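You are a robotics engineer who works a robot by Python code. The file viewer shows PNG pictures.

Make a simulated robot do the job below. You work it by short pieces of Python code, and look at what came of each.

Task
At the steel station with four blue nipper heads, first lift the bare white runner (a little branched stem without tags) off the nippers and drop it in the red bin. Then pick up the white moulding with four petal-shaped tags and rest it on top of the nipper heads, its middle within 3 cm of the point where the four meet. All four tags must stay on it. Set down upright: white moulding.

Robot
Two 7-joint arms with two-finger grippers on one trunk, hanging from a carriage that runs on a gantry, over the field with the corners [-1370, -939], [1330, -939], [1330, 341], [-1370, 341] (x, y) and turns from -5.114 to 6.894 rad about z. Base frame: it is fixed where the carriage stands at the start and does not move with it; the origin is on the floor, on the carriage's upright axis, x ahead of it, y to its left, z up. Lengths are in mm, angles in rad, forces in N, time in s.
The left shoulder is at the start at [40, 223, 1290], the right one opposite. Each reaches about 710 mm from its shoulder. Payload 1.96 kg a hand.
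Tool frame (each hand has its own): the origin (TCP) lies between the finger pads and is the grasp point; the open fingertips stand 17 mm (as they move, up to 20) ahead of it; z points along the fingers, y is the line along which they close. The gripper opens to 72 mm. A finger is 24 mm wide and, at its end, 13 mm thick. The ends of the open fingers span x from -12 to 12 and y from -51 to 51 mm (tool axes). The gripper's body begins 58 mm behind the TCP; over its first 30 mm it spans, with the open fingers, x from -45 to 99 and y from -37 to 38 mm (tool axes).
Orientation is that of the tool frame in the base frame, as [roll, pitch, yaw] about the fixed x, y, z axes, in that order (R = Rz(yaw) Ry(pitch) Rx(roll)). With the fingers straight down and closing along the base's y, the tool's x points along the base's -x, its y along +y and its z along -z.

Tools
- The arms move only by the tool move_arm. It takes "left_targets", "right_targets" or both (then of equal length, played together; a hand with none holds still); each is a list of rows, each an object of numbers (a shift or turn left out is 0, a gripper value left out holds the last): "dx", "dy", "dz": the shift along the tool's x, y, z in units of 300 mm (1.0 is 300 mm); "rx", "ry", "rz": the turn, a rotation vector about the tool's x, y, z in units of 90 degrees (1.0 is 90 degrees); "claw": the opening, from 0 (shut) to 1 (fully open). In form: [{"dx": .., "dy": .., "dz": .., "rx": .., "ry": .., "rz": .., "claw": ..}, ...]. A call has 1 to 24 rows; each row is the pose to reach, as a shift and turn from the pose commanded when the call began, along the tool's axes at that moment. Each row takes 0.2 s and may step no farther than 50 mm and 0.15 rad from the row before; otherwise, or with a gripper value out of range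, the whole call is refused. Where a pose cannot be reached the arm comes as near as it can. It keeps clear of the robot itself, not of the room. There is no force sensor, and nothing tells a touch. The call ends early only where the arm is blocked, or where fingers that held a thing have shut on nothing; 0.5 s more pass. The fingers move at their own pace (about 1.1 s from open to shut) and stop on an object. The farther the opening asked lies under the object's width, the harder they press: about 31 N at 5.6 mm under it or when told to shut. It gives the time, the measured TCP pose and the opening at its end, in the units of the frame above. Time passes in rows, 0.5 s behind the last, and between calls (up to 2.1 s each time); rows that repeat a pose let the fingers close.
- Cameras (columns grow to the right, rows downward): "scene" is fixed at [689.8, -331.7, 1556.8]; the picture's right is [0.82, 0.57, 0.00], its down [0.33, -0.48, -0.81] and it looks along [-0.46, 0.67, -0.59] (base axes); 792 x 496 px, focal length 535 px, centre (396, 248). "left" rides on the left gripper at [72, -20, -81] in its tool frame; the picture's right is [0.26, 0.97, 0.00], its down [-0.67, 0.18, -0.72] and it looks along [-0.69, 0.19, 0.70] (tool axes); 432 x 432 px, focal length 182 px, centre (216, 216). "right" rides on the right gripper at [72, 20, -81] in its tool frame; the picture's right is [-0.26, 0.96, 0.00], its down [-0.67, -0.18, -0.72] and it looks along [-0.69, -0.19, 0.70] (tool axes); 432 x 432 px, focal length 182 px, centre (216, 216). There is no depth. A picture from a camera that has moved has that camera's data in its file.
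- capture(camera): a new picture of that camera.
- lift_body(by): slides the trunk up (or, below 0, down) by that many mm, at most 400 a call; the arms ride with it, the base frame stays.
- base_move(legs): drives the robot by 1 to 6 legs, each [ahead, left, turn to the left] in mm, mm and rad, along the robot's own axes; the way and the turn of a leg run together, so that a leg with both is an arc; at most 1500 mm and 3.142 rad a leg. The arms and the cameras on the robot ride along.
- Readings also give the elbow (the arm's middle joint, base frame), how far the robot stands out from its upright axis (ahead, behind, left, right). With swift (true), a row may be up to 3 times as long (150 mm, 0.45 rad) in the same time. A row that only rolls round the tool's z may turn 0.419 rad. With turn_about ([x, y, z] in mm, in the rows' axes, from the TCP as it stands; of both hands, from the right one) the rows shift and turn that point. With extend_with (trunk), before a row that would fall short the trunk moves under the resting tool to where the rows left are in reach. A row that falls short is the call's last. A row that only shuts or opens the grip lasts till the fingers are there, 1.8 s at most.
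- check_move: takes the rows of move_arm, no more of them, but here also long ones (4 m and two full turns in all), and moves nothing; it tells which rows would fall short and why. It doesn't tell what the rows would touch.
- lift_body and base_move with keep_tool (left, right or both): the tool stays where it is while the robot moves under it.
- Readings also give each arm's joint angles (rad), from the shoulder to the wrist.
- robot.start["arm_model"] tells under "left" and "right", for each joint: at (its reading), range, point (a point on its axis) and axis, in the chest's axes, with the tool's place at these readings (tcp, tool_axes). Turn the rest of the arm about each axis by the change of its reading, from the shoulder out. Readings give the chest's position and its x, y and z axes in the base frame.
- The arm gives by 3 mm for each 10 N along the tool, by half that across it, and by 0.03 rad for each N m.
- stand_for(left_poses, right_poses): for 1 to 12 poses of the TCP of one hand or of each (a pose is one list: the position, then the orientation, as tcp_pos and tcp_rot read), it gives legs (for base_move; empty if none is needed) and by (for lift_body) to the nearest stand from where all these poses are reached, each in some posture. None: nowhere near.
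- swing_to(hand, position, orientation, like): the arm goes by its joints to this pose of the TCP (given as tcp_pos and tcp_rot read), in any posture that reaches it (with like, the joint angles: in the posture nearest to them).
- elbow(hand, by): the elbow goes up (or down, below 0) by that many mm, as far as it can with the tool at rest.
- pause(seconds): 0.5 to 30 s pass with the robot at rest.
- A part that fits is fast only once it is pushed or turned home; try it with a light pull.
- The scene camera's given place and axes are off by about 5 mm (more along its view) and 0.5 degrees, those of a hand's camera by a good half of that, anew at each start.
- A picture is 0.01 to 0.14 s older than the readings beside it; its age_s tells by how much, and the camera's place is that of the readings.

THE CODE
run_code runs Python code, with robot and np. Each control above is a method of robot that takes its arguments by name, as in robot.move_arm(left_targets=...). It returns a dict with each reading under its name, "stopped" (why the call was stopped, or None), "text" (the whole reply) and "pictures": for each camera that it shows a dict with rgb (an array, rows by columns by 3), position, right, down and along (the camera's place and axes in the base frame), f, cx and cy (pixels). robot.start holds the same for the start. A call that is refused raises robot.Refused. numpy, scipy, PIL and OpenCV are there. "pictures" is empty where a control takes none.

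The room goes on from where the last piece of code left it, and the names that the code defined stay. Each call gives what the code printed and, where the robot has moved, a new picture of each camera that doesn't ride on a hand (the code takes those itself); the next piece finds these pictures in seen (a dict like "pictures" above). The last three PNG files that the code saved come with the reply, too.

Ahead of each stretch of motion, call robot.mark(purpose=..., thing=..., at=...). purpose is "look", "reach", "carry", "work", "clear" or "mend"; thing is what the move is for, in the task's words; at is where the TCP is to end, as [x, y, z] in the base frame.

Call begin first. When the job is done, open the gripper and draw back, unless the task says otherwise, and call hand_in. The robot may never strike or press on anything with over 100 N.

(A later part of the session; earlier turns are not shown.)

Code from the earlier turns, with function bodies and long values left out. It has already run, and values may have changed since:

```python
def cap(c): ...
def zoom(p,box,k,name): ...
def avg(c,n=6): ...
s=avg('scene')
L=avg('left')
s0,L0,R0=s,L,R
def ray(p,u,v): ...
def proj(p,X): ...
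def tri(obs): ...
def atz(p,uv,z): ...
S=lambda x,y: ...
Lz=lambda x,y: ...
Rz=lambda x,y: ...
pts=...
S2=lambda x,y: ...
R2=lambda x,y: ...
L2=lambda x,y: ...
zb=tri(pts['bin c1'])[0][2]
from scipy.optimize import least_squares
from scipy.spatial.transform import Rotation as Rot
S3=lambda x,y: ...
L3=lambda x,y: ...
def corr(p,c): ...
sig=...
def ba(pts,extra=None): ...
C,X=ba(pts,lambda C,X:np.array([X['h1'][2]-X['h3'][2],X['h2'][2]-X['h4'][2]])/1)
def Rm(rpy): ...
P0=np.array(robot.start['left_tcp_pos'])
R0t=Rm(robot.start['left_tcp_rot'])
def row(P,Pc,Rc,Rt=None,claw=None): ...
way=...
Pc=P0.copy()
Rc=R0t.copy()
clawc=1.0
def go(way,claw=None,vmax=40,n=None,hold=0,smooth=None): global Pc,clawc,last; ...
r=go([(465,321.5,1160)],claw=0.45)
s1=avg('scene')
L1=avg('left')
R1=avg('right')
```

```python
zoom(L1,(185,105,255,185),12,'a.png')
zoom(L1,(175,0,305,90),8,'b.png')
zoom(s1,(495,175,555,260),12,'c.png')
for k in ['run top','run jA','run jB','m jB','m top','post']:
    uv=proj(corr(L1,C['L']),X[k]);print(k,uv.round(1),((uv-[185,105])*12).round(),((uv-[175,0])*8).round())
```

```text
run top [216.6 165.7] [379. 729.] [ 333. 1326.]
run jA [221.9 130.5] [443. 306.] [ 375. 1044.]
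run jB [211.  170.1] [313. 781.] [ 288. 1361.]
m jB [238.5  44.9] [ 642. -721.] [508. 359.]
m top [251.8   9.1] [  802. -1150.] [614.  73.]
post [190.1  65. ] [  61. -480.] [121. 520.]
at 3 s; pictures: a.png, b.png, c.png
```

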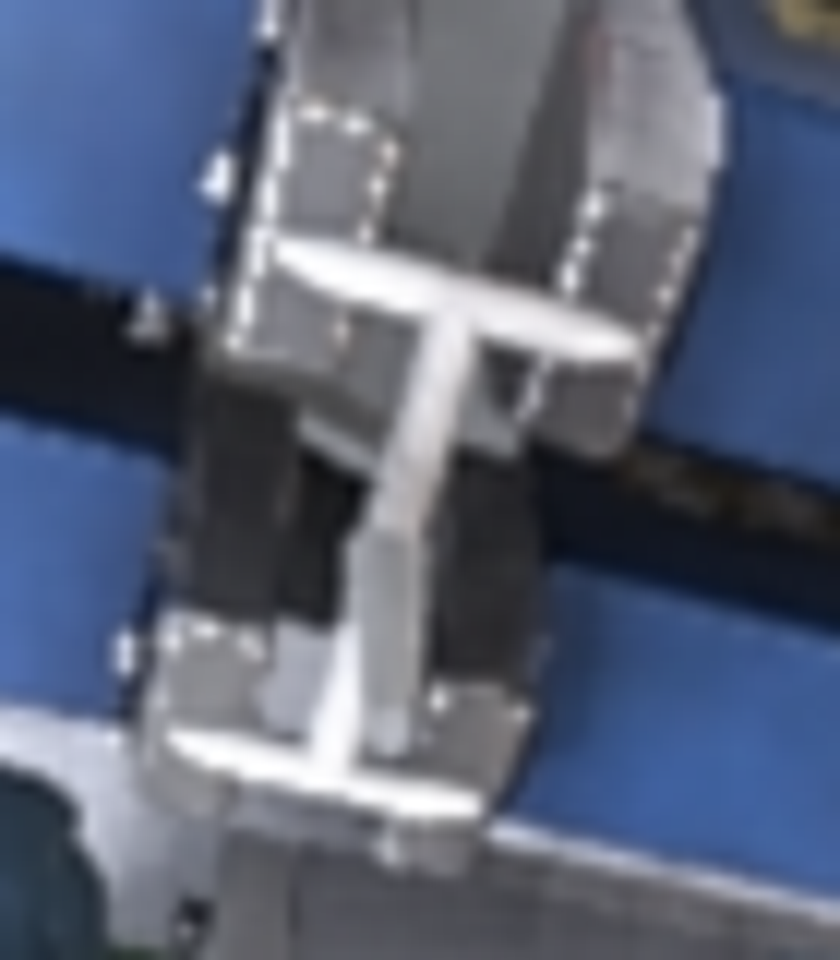

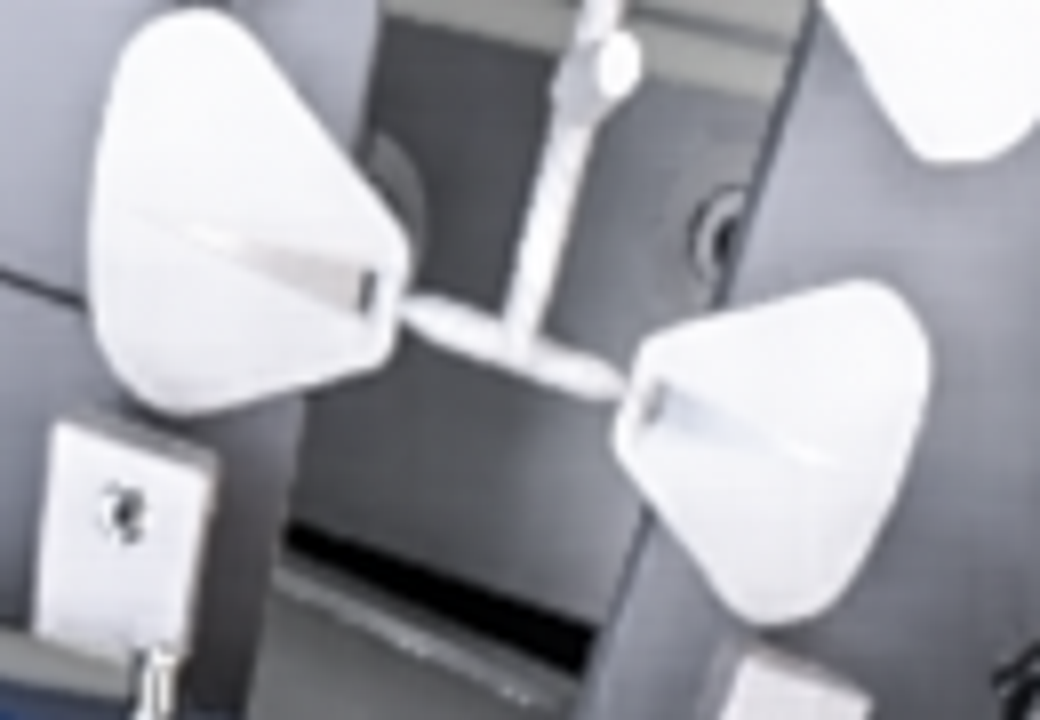

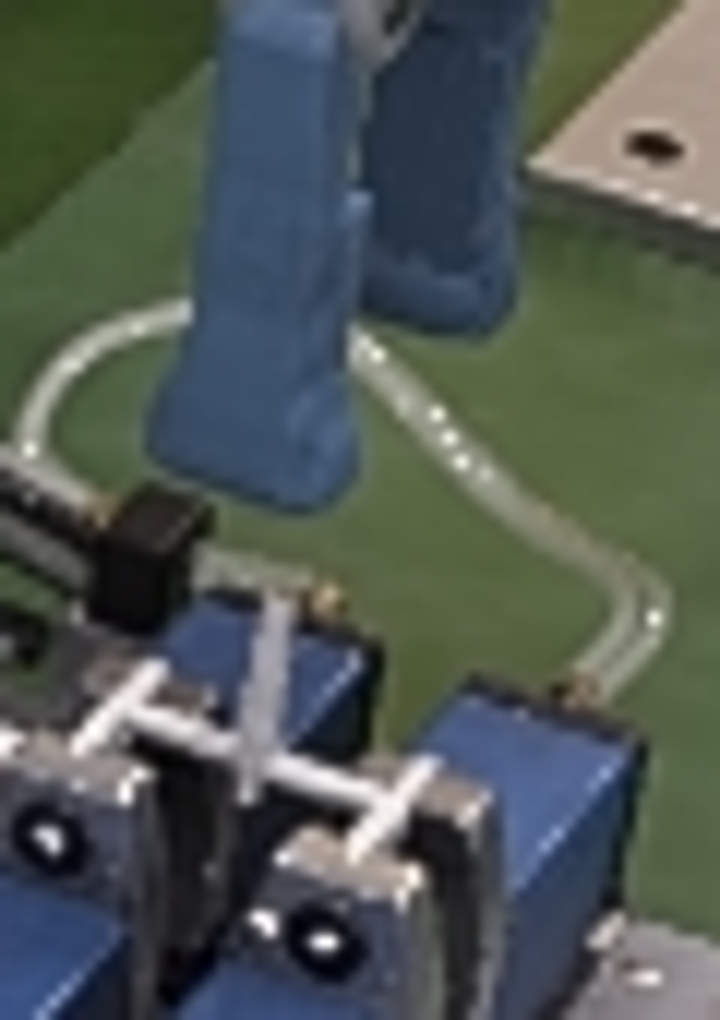

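```python
La=lambda x,y:(L1,(185+x/12,105+y/12))
Lb=lambda x,y:(L1,(175+x/8,y/8))
pts['run top'].append(La(388,735));pts['run jA'].append(La(455,300));pts['run jB'].append(La(328,778))
pts['m jB'].append(Lb(517,350));pts['m top'].append(Lb(618,63));pts['post'].append(Lb(122,512))
C,X=ba(pts,lambda C,X:np.array([X['h1'][2]-X['h3'][2],X['h2'][2]-X['h4'][2]])/1)
for k in X: print(k,X[k].round(1))
def ctri(obs): 
    a,e=tri([(corr(p,C[p['n']]),uv) for p,uv in obs]);return a.round(1),e
print('conn1',ctri([S2(620,262),R2(580,655)]),'conn2',ctri([S2(555,203),R2(612,580)]))
print('black box',ctri([S(742,140),(L1,(318,108))]))
print('tie',ctri([S(520,55),(L1,(358,43)),Lz(790,497)]))
sc=corr(s0,C['s'])
for uv in [(153,652),(1013,690),(975,815),(440,385)]:
    print(atz(sc,S2(*uv)[1],X['bin c1'][2]).round())
print(ctri([L2(218,812),R2(240,865)]))
Lc=corr(L1,C['L'])
for uv in [(285,105),(395,135),(335,375),(235,348),(598,185),(700,225),(615,462),(515,435),(170,615),(262,645),(440,685),(530,710),(465,880),(145,795),(278,250),(635,348),(168,740),(480,805)]:
    print(uv,atz(Lc,La(*uv)[1],1083).round(1))
# finger tips as the scene camera should see them
for y in (-16,16,-29):
  for x in (-12,12):
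    print(x,y,((proj(sc,[464.9+x,321.7+y,1160-19])-[495,175])*12).round())
```

```text
cost 14.982927809623192 cams [ 0.5  0.7  0.7 -0.8  0.4 -1.6 -0.3 -0.7 -0.6  0.5 -0.6 -0.4  0.6  0.7
 -0.3  0.5 -0.   0.8]
run top [ 463.9  321.6 1110.9]
run jA [ 445.3  321.2 1085.2]
run jB [ 482.9  321.7 1086.3]
run mid [ 464.1  321.1 1086.2]
m jA [ 357.   321.2 1029.8]
m jB [ 394.   321.7 1029.9]
m top [ 374.9  321.7 1052.8]
m mid [ 375.6  321.8 1029.6]
red tip [ 332.2  303.  1027.5]
post [ 415.8  285.4 1046.3]
bin c1 [348.6  74.5 823.4]
chute1 [425.9 162.5 875.7]
chute2 [499.2 161.7 877.6]
box1 [304.  193.  911.8]
box2 [372.5 193.  911.3]
box3 [303.1 259.8 911.9]
shelf [329.6  57.6 694.9]
plate1 [ 341.8  244.9 1026.2]
h1 [347.5 830.7 899.3]
h2 [347.4 970.8 899.9]
h3 [487.2 971.  899.4]
h4 [487.3 830.3 899.9]
conn1 (array([437.8, 197.9, 949.5]), [[-0.2, 0.2], [0.2, 0.1]]) conn2 (array([410.4, 205. , 953.5]), [[0.0, -0.0], [-0.0, 0.0]])
black box (array([ 415. ,  402.2, 1055.6]), [[-0.1, 0.0], [0.1, 0.4]])
tie (array([ 371.2,  400.5, 1060.1]), [[1.1, -0.5], [0.2, 0.0], [-0.4, -0.9]])
[349.  74. 823.]
[579. 221. 823.]
[587. 173. 823.]
[363. 220. 823.]
(array([583.7,  76.2, 817.6]), [[0.0, -0.2], [0.0, 0.2]])
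(285, 105) [ 437.2  307.3 1083. ]
(395, 135) [ 437.1  314.7 1083. ]
(335, 375) [ 453.2  314.7 1083. ]
(235, 348) [ 453.2  307.5 1083. ]
(598, 185) [ 436.4  328.6 1083. ]
(700, 225) [ 437.   336.1 1083. ]
(615, 462) [ 453.9  336.  1083. ]
(515, 435) [ 453.9  328.4 1083. ]
(170, 615) [ 474.1  307.  1083. ]
(262, 645) [ 474.7  314.4 1083. ]
(440, 685) [ 474.3  328.7 1083. ]
(530, 710) [ 474.5  336.2 1083. ]
(465, 880) [ 491.1  335.9 1083. ]
(145, 795) [ 490.2  308.2 1083. ]
(278, 250) [ 446.1  308.9 1083. ]
(635, 348) [ 445.8  334.6 1083. ]
(168, 740) [ 484.7  309.  1083. ]
(480, 805) [ 483.8  335.  1083. ]
-12 -16 [182. 413.]
12 -16 [367. 476.]
-12 16 [293. 301.]
12 16 [475. 361.]
-12 -29 [134. 460.]
12 -29 [321. 525.]
at 3 s; pictures: none, as the robot has not moved
```

```python
def grip(c):
    global clawc,last
    last=robot.move_arm(left_targets=[dict(claw=c)]);clawc=c
    print('stopped',last['stopped'],'tcp',last['left_tcp_pos'],last['left_tcp_rot'],'w',last['left_width'],'t',last['time_s'])
def shots():
    s=avg('scene',3);L=avg('left',3);s['n']='s';L['n']='L';return s,L
robot.mark(purpose='reach',thing='bare white runner',at=[464,321.5,1112])
go([(464.1,321.4,1112)],n=4)
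s2,L2p=shots()
grip(0)
s3,L3p=shots()
zoom(L2p,(140,120,290,280),6,'a.png')
zoom(L3p,(140,120,290,280),6,'b.png')
zoom(s3,(480,190,560,270),11,'c.png')
```

```text
stopped None cmd [ 464.1  321.4 1112. ] tcp [464.7, 320.7, 1111.0] [3.142, 0.001, 3.141] w 32.2 elbow [265.2, 223.5, 1424.2] t 3.9
stopped None tcp [464.6, 320.8, 1110.9] [3.142, 0.001, 3.141] w 4.5 t 5.1
at 5 s; pictures: scene, a.png, b.png, c.png
```

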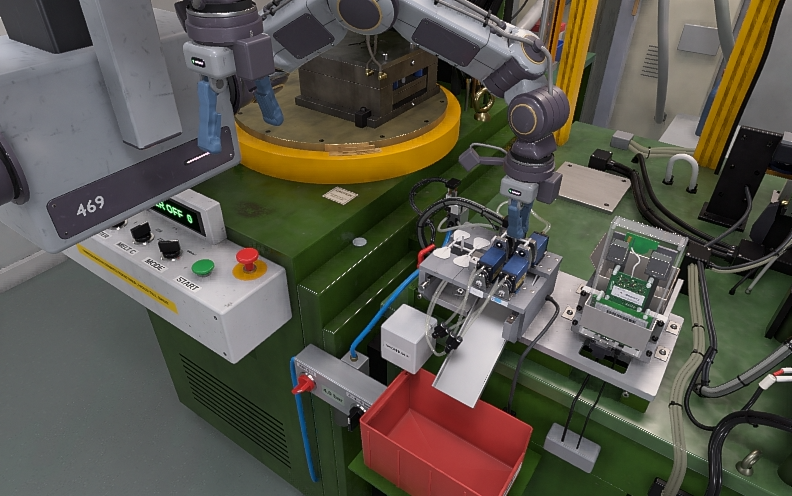

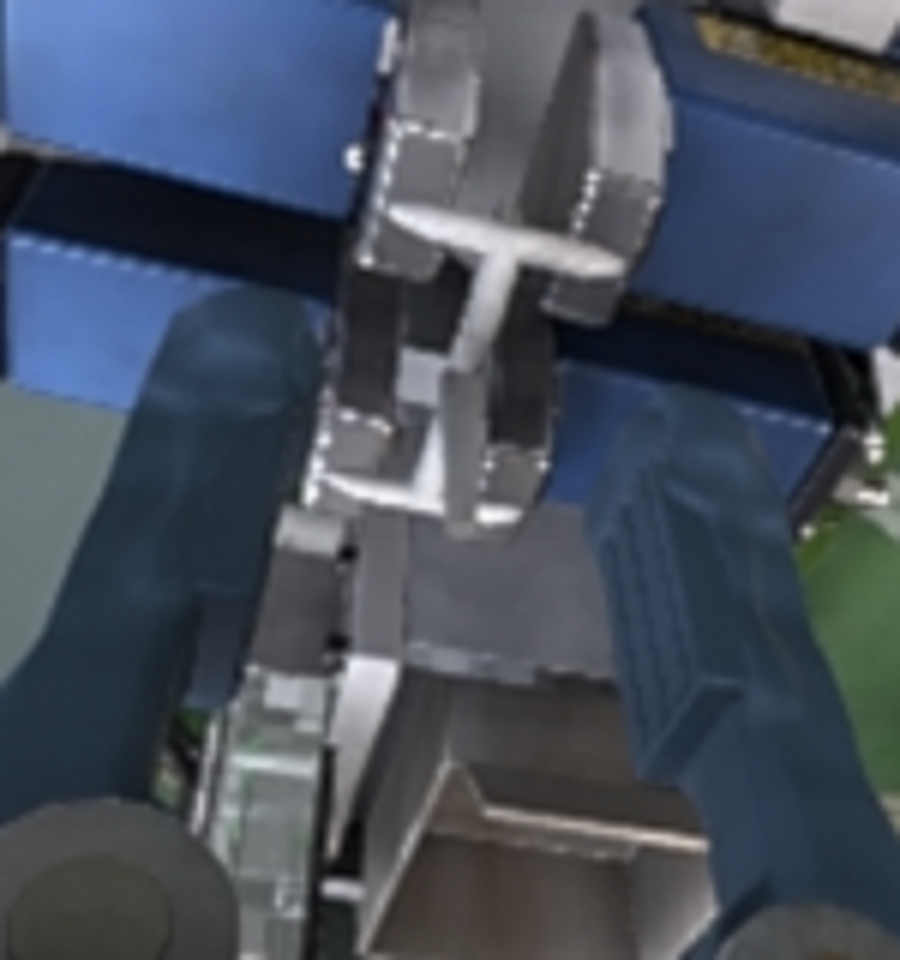

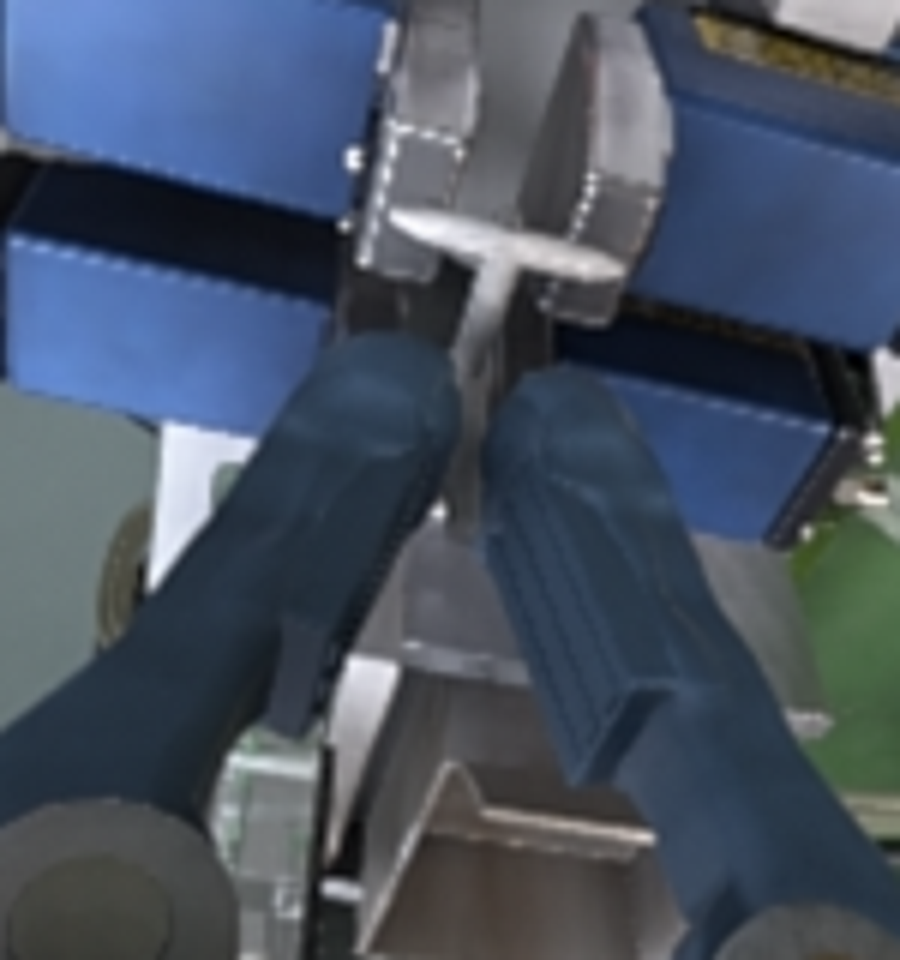

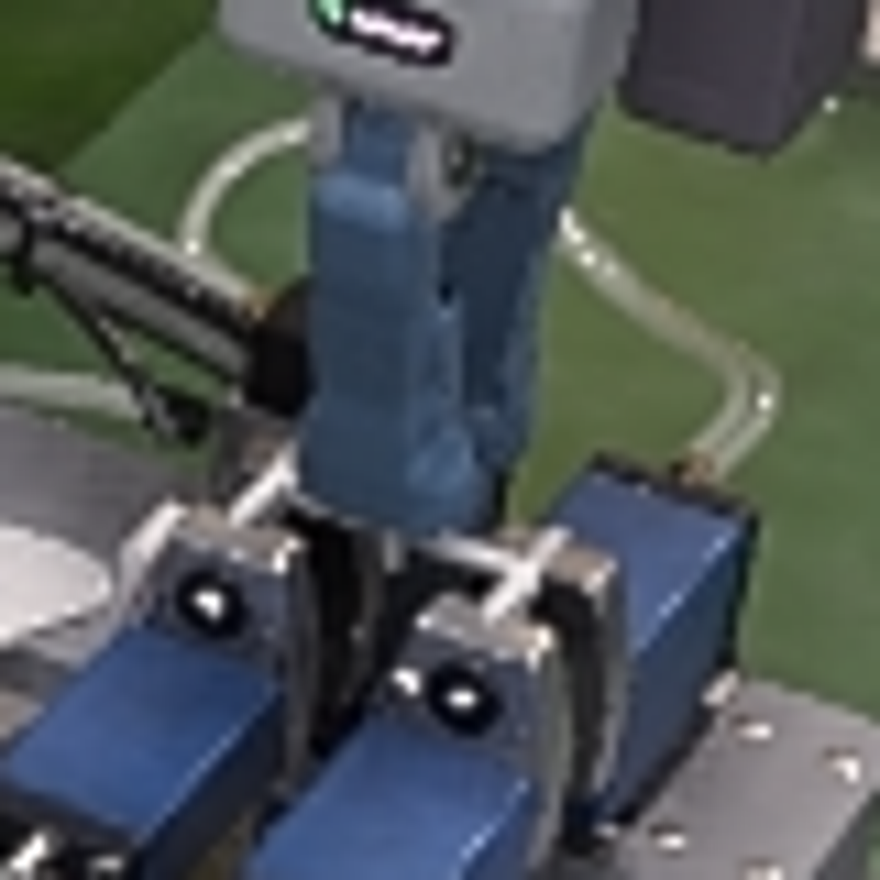

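```python
way=[(464.1,321.4,1165),(462,116,1140),(462,116,875)]
t=robot.check_move(left_targets=[row(w,Pc,Rc) for w in way])['text'];print(t)
if 'every row is in reach' in t:
    robot.mark(purpose='carry',thing='bare white runner',at=[462,116,875])
    r=go(way,vmax=45,smooth=80)
    print(r['text'])
    s4,L4=shots()
    zoom(L4,(0,0,432,432),2,'a.png')
    zoom(s4,(340,200,580,496),4,'b.png')
```

```text
every row is in reach
stopped None cmd [462. 116. 875.] tcp [462.6, 115.3, 873.3] [3.142, 0.001, 3.141] w 4.5 elbow [293.2, 156.8, 1259.7] t 9.0
time_s: 9.0
left_tcp_pos: [462.6, 115.3, 873.3]
left_tcp_rot: [3.142, 0.001, 3.141]
left_width: 4.5
left_joint angles: [1.552, -0.257, -0.031, 0.962, -0.033, -0.59, 0.276]
left_elbow: [293.2, 156.8, 1259.7]
right_tcp_pos: [254.1, 16.1, 1324.5]
right_tcp_rot: [3.141, 0.0, 3.141]
right_width: 71.8
right_joint angles: [2.789, 0.003, 1.302, 1.663, 1.087, -1.183, 0.23]
right_elbow: [137.5, -197.8, 1534.5]
left joints allow a turn about the tool's z of: [3.84, -4.189]
trunk travel left (down, up): [-613.0, 227.0]
robot x, y, heading: [3.9, -1.2, 0.002]
stands out: [507.0, 94.0, 285.0, 280.0]
chest position: [-0.0, -0.4, 1291.2]
chest axes: [[1.0, 0.0, 0.0], [0.0, 1.0, 0.0], [0.0, 0.0, 1.0]]
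at 9 s; pictures: scene, a.png, b.png
```

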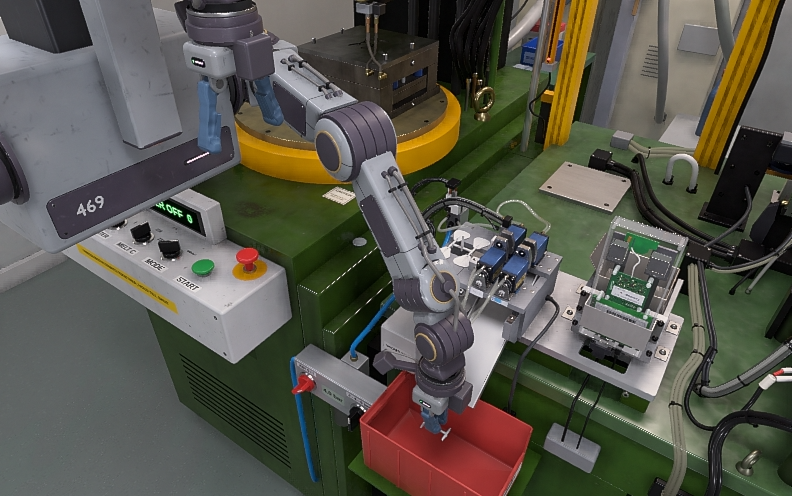

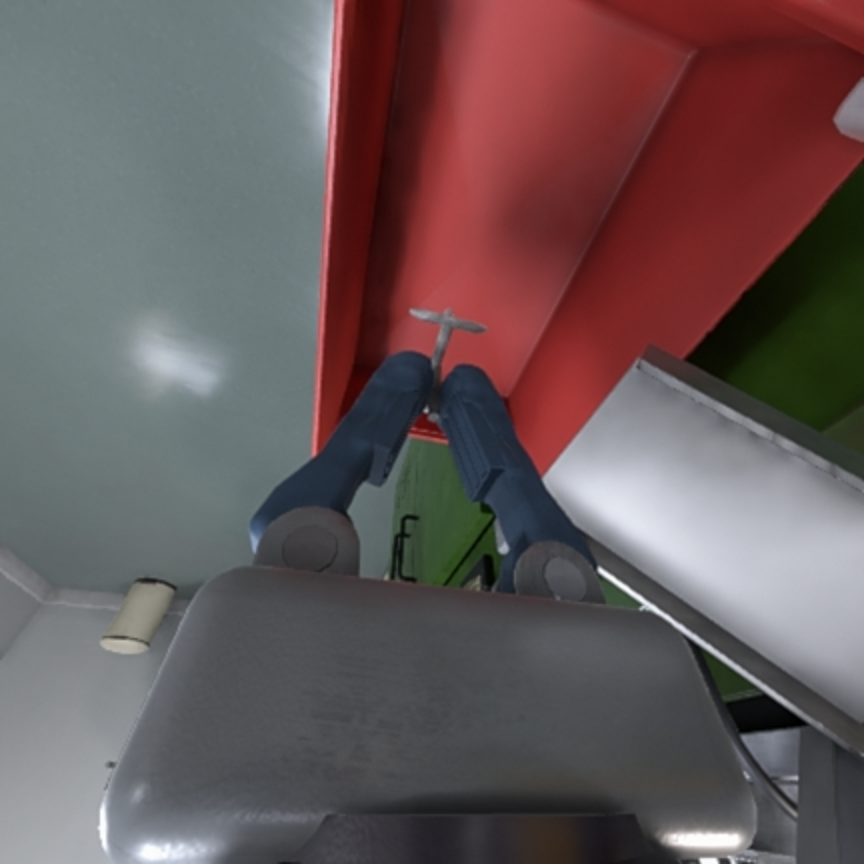

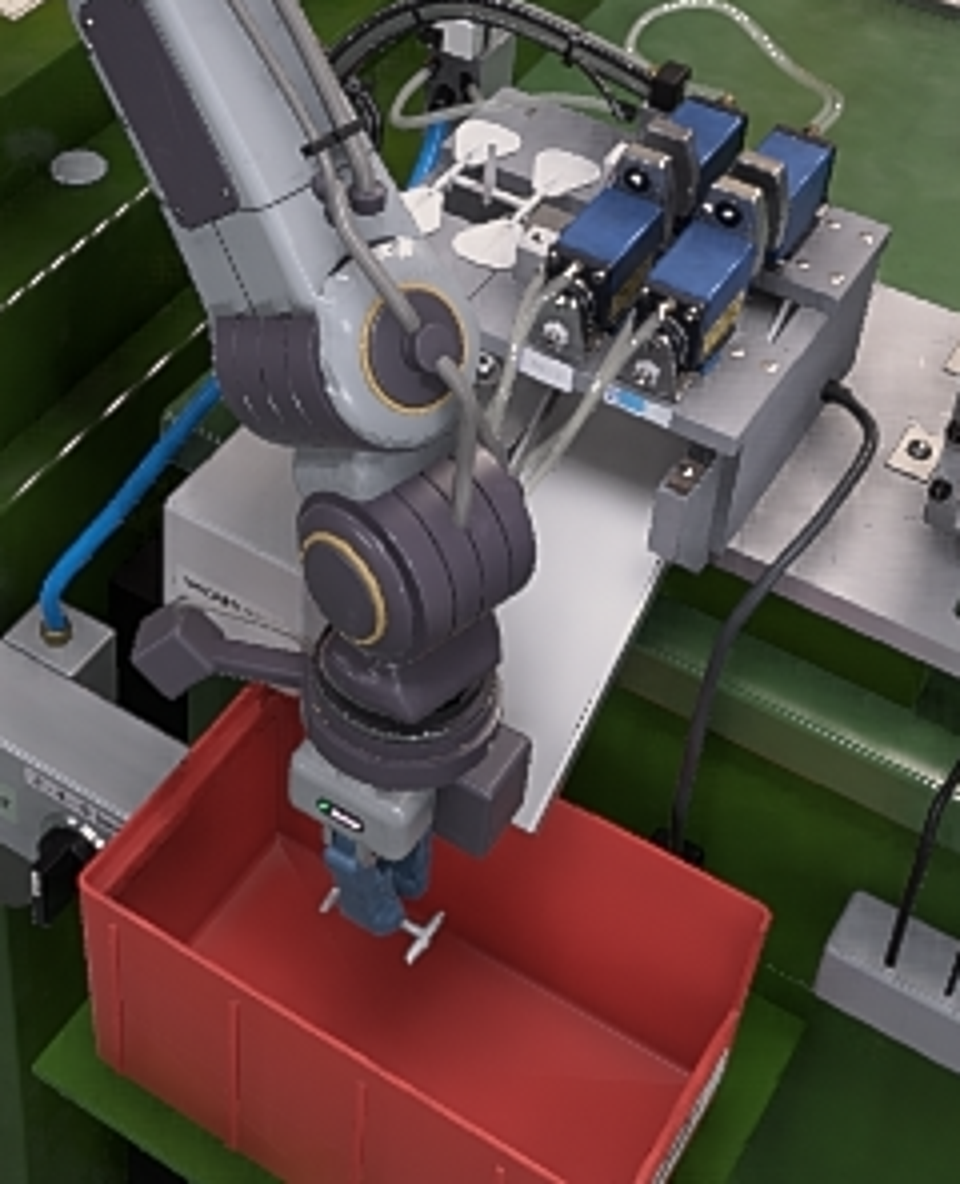

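```python
robot.mark(purpose='clear',thing='bare white runner',at=[462,116,875])
grip(0.4)
s5,L5=shots()
zoom(L5,(0,0,432,432),2,'a.png')
zoom(s5,(340,350,560,496),5,'b.png')
```

```text
stopped None tcp [462.8, 115.4, 873.4] [3.142, 0.001, 3.141] w 28.9 t 10.0
at 10 s; pictures: scene, a.png, b.png
```

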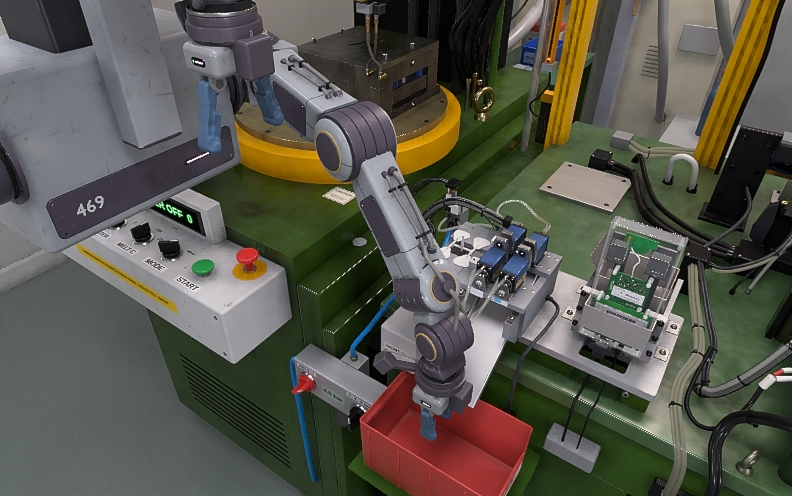

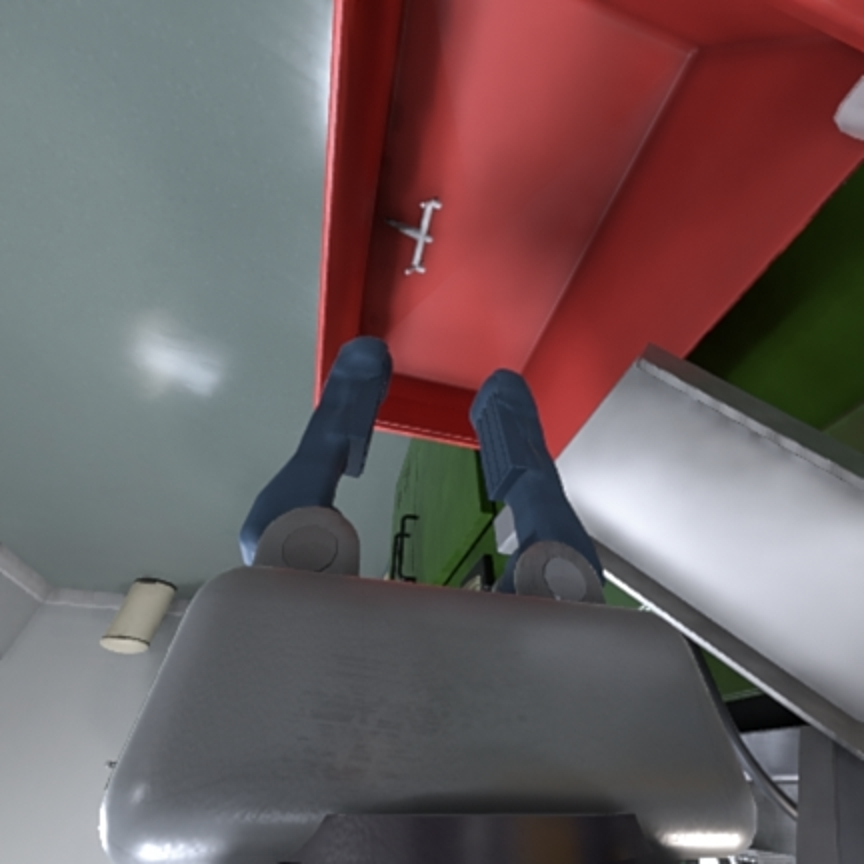

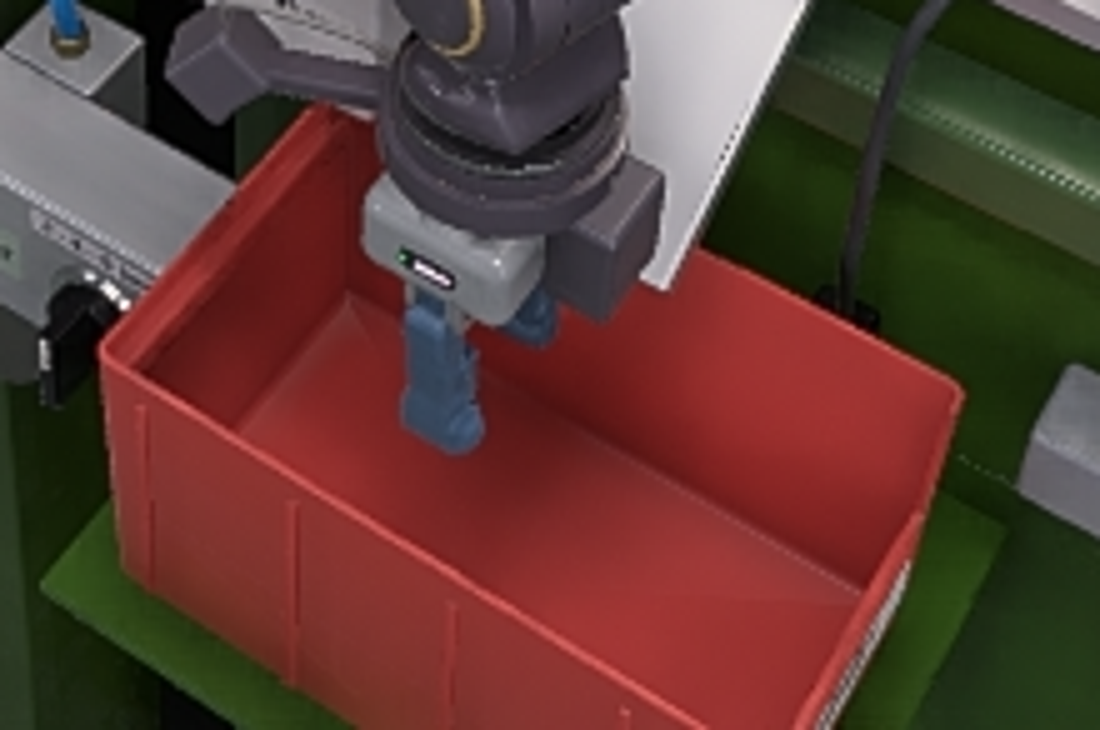

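```python
robot.mark(purpose='reach',thing='white moulding with four tags',at=[375.3,321.6,1095])
r=go([(455,116,1135),(375.3,321.6,1150),(375.3,321.6,1095)],vmax=47,smooth=80)
s6,L6=shots()
zoom(L6,(0,0,432,432),2,'a.png')
zoom(L6,(140,90,300,230),6,'b.png')
zoom(s6,(420,190,550,290),8,'c.png')
for k in ['m top','m jA','m jB','m mid','post']:
    uv=proj(corr(L6,C['L']),X[k]);print(k,uv.round(1),((uv-[140,90])*6).round())
```

```text
stopped None cmd [ 375.3  321.6 1095. ] tcp [374.6, 321.7, 1092.3] [-3.14, 0.001, 3.141] w 28.9 elbow [217.2, 249.2, 1481.0] t 13.8
m top [218.9 173.9] [473. 503.]
m jA [224.2 138.6] [505. 292.]
m jB [213.  177.6] [438. 525.]
m mid [218.5 159.7] [471. 418.]
post [168.1 198.4] [168. 651.]
at 14 s; pictures: scene, a.png, b.png, c.png
```

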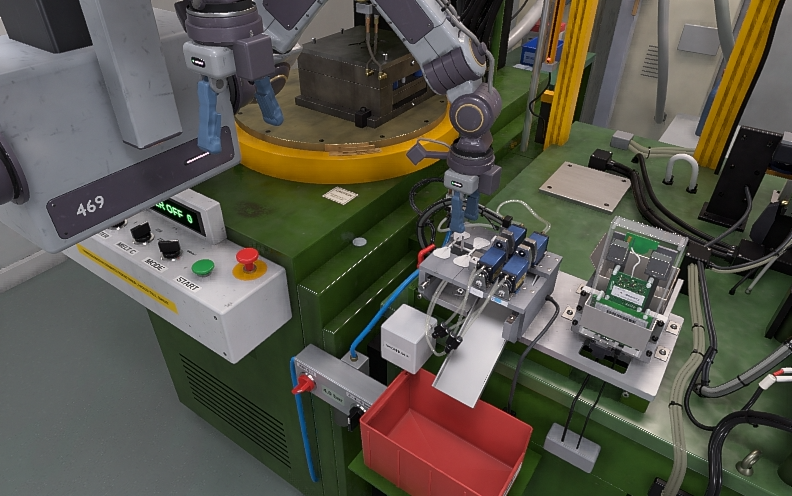

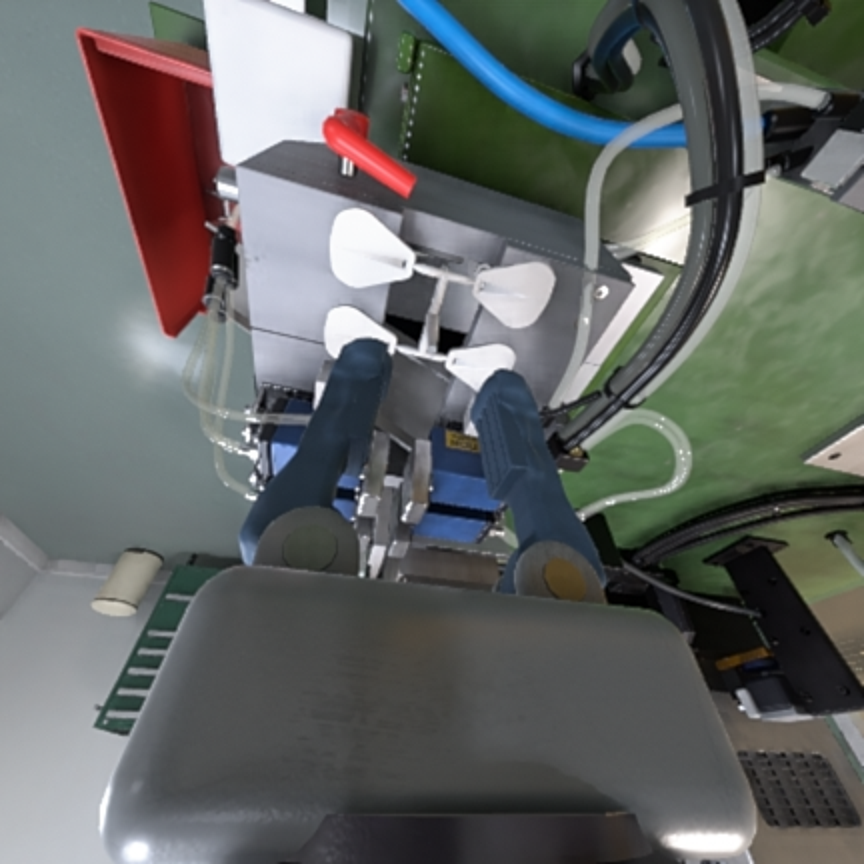

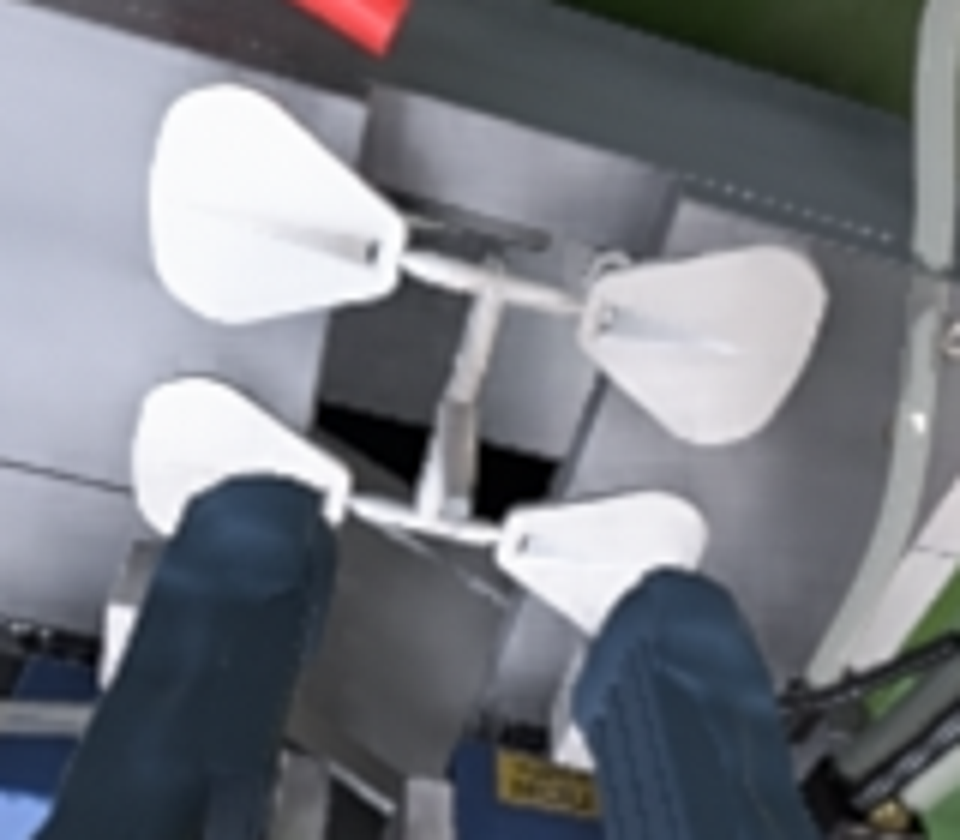

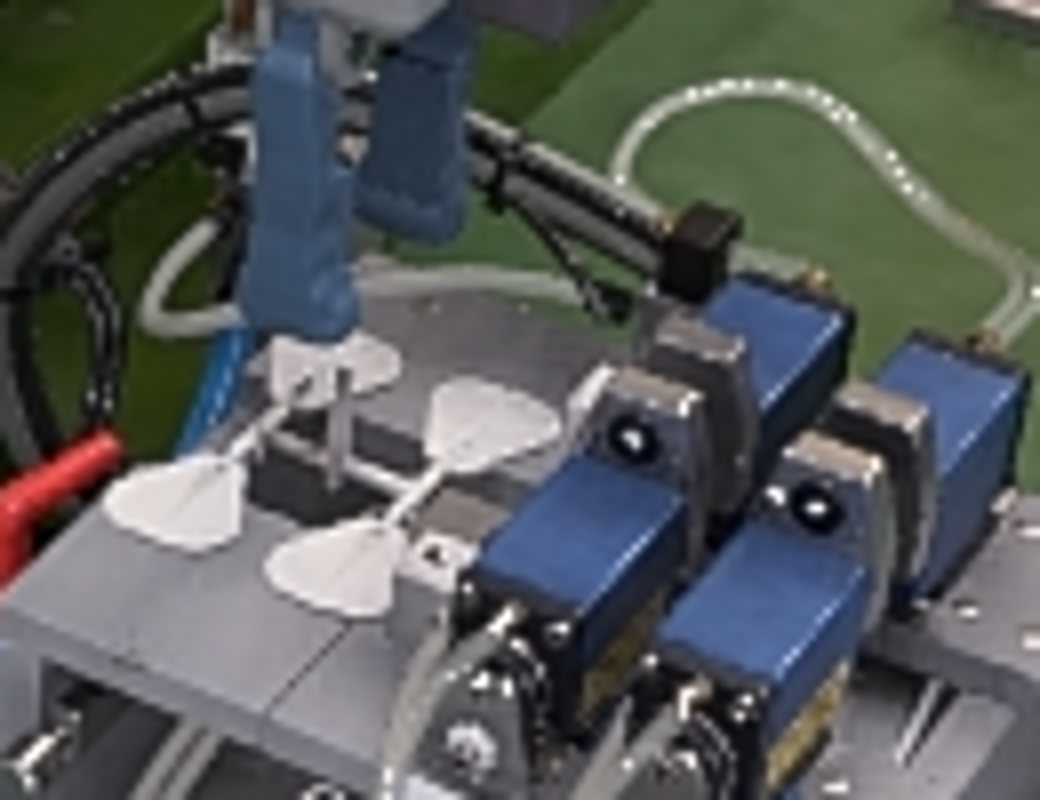

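```python
c6=corr(L6,C['L']);c2=corr(L2p,C['L']);c3=corr(L3p,C['L'])
zoom(L6,(195,125,245,190),14,'a.png')
zoom(L2p,(195,145,250,215),14,'b.png')
for n,uv,z in [('jA',(490,288),1029.8),('jB',(427,522),1029.8),('top',(457,505),1053.5)]:
    print(n,atz(c6,(140+uv[0]/6,90+uv[1]/6),z).round(1))
for n,uv,z in [('jA',(502,242),1085.7),('jB',(425,500),1085.7),('top',(460,527),1110.5)]:
    print(n,atz(c2,(140+uv[0]/6,120+uv[1]/6),z).round(1))
for p in (L1,L2p,L3p,L6): print(p['position'],p['right'],p['along'])
print(robot.capture(camera='left')['text'])
print(last['text'])
for y in (-14.5,14.5,-27.5):
  for x in (-12,12):
    print(x,y,((proj(sc,[374.6+x,321.7+y,1092.3-19])-[435,200])*14).round())
zoom(s6,(435,200,500,265),14,'c.png')
```

```text
jA [ 357.1  319.1 1029.8]
jB [ 394.   319.9 1029.8]
top [ 375.2  319.6 1053.5]
jA [ 443.8  319.2 1085.7]
jB [ 481.1  320.  1085.7]
top [ 462.3  319.6 1110.5]
[ 394.1  303.1 1239.7] [-0.2618  0.9652 -0.001 ] [ 0.69    0.1864 -0.6994]
[ 391.9  301.3 1191.4] [-0.2606  0.9655  0.0015] [ 0.6897  0.1872 -0.6995]
[ 391.8  301.3 1191.3] [-0.2606  0.9655  0.0016] [ 0.6898  0.1873 -0.6994]
[ 303.8  301.5 1173.1] [-0.262   0.9651 -0.    ] [ 0.6897  0.1871 -0.6995]
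taken
time_s: 13.8
left_tcp_pos: [374.6, 321.7, 1092.3]
left_tcp_rot: [-3.14, 0.001, 3.141]
left_width: 28.9
left_joint angles: [2.485, 0.066, -0.344, 1.927, -0.187, -0.565, -0.215]
left_elbow: [217.2, 249.2, 1481.0]
right_tcp_pos: [254.1, 16.1, 1324.5]
right_tcp_rot: [3.141, 0.0, 3.141]
right_width: 71.8
right_joint angles: [2.789, 0.003, 1.302, 1.663, 1.087, -1.183, 0.23]
right_elbow: [137.5, -197.8, 1534.5]
left joints allow a turn about the tool's z of: [3.142, -3.491]
trunk travel left (down, up): [-613.0, 227.0]
robot x, y, heading: [3.9, -1.2, 0.002]
stands out: [420.0, 94.0, 362.0, 280.0]
chest position: [-0.0, -0.4, 1291.2]
chest axes: [[1.0, 0.0, 0.0], [0.0, 1.0, 0.0], [0.0, 0.0, 1.0]]
-12 -14.5 [251. 382.]
12 -14.5 [436. 452.]
-12 14.5 [376. 269.]
12 14.5 [558. 336.]
-12 -27.5 [193. 434.]
12 -27.5 [379. 505.]
at 14 s; pictures: a.png, b.png, c.png
```

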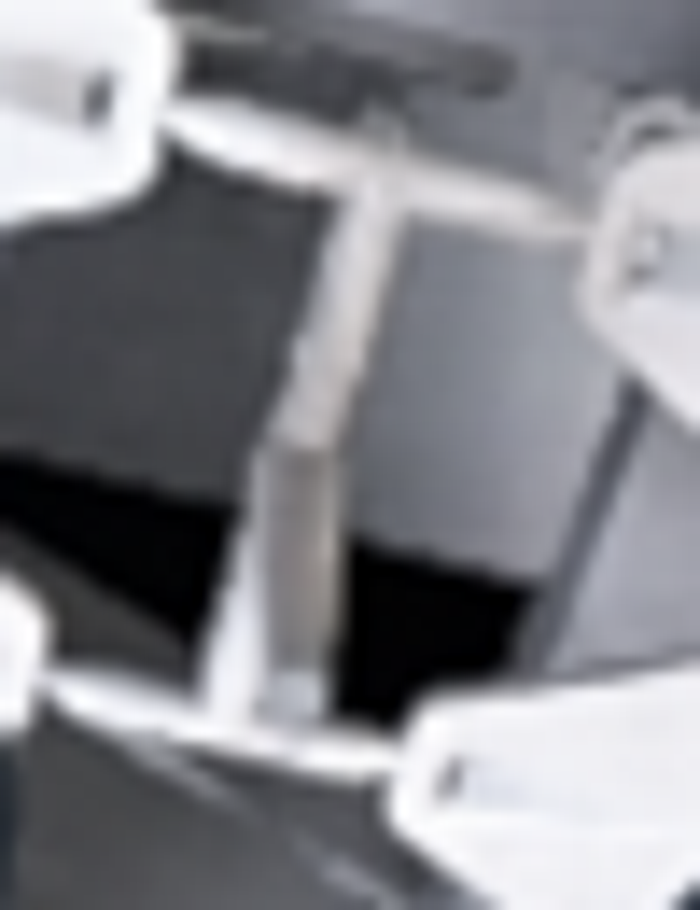

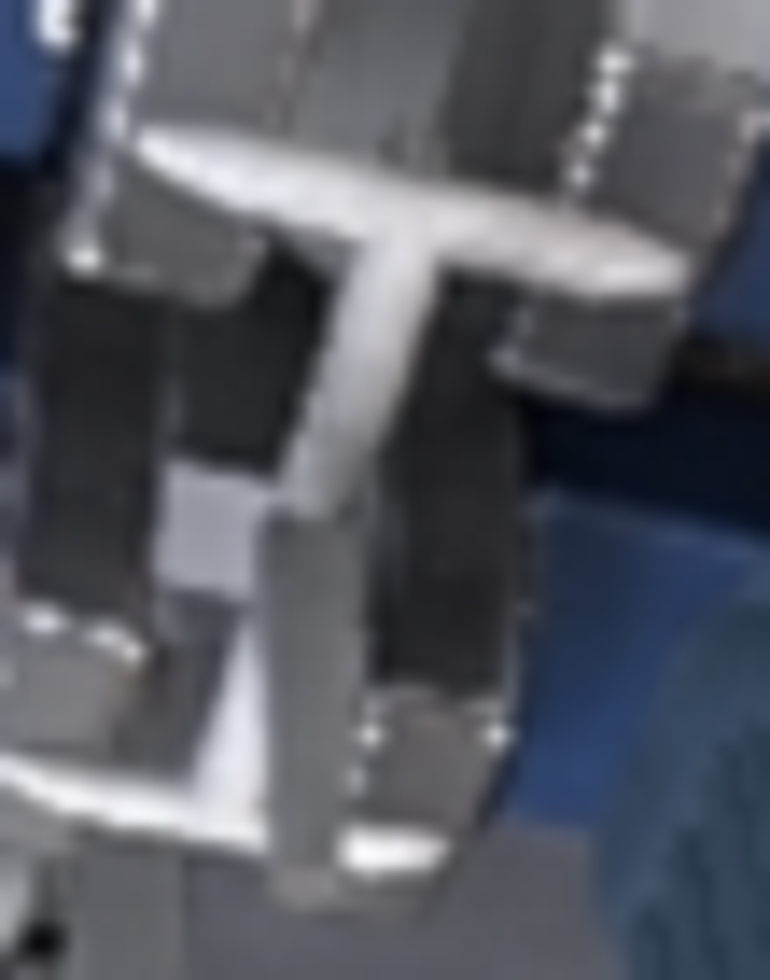

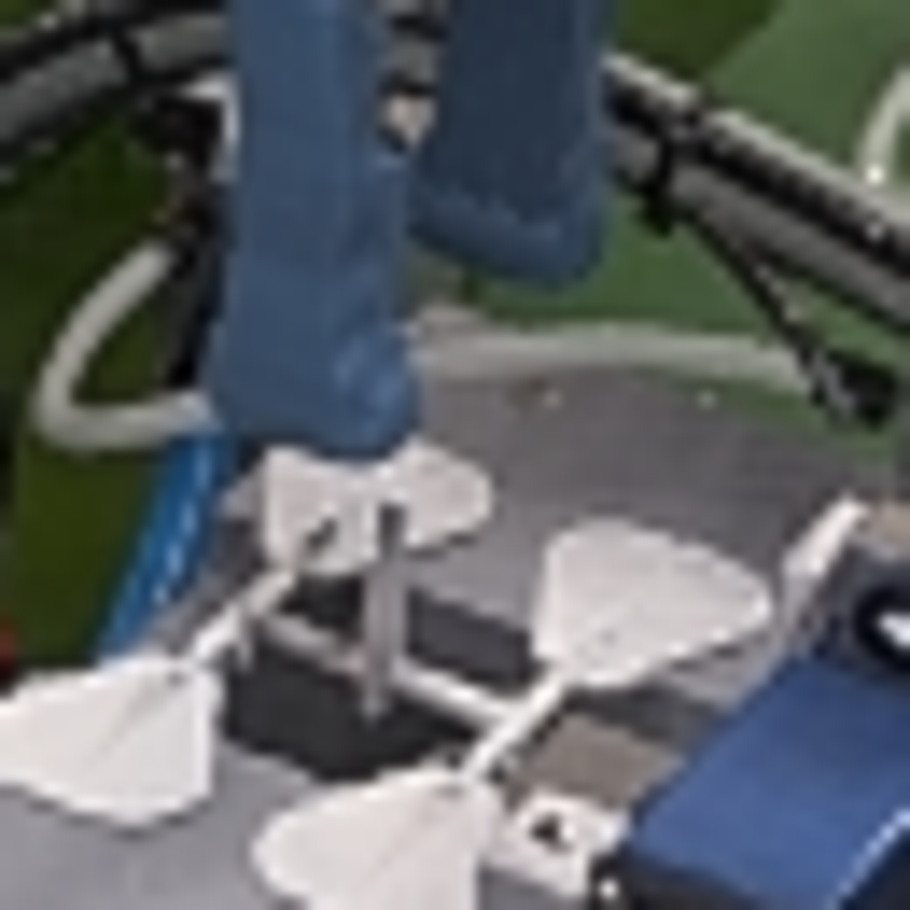

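```python
robot.mark(purpose='reach',thing='white moulding with four tags',at=[375.5,321.4,1056])
go([Pc+[0.5,-0.2,-37.5]],n=4)
s7,L7=shots()
zoom(L7,(140,120,290,280),6,'a.png')
zoom(s7,(420,205,510,285),10,'b.png')
```

```text
stopped None cmd [ 375.8  321.4 1057.5] tcp [375.3, 320.1, 1057.6] [3.142, 0.001, 3.141] w 28.9 elbow [236.4, 252.9, 1455.3] t 15.0
at 15 s; pictures: scene, a.png, b.png
```

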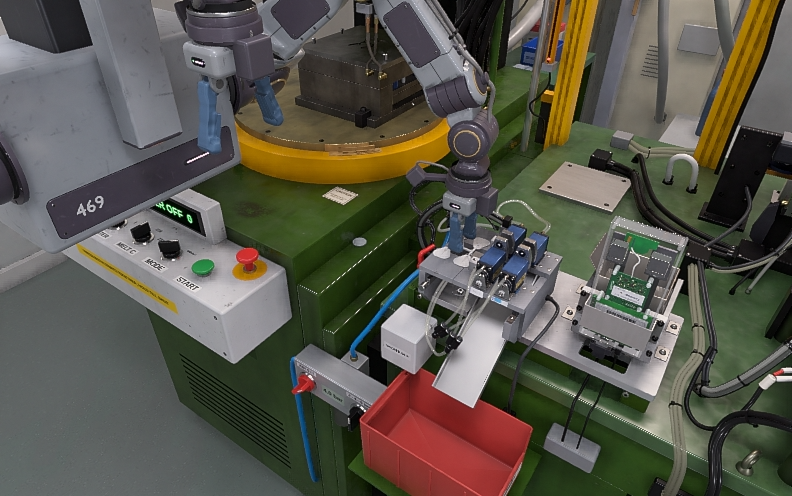

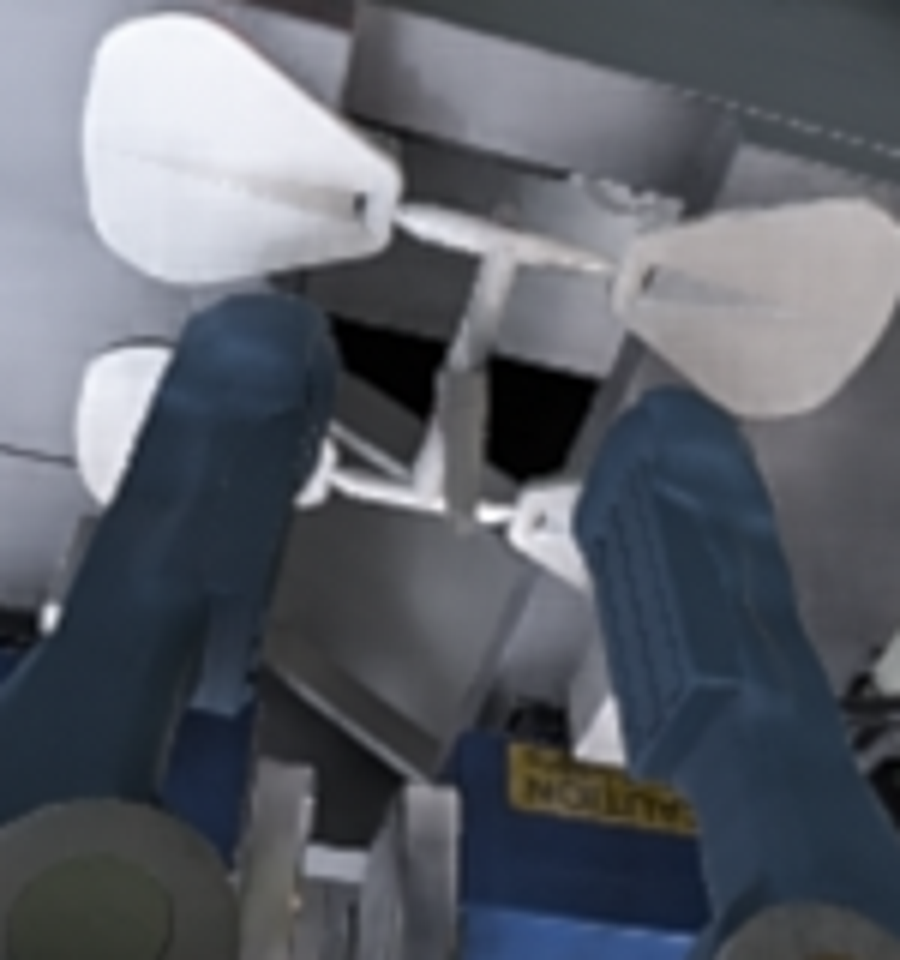

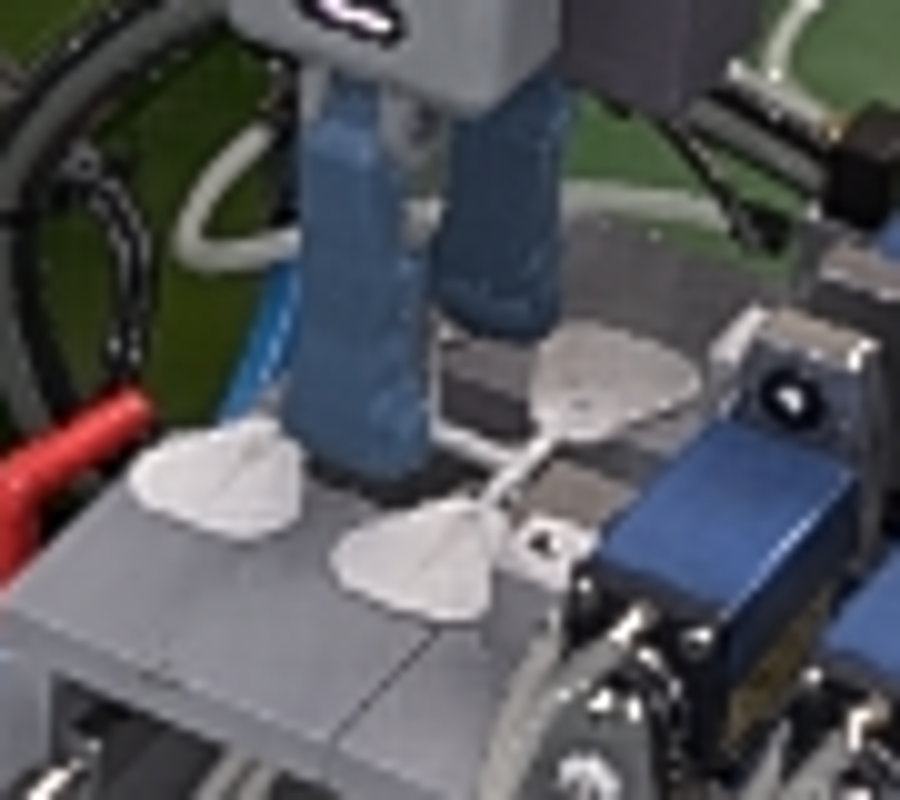

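```python
grip(0)
s8,L8=shots()
zoom(L8,(140,120,290,280),6,'a.png')
zoom(s8,(420,205,510,285),10,'b.png')
a=np.concatenate([L3p['rgb'][145:215,195:250],L8['rgb'][145:215,195:250]],1)
zoom(a,(0,0,110,70),11,'c.png')
```

```text
stopped None tcp [374.8, 320.6, 1057.3] [3.142, 0.001, 3.141] w 4.3 t 16.1
at 16 s; pictures: scene, a.png, b.png, c.png
```

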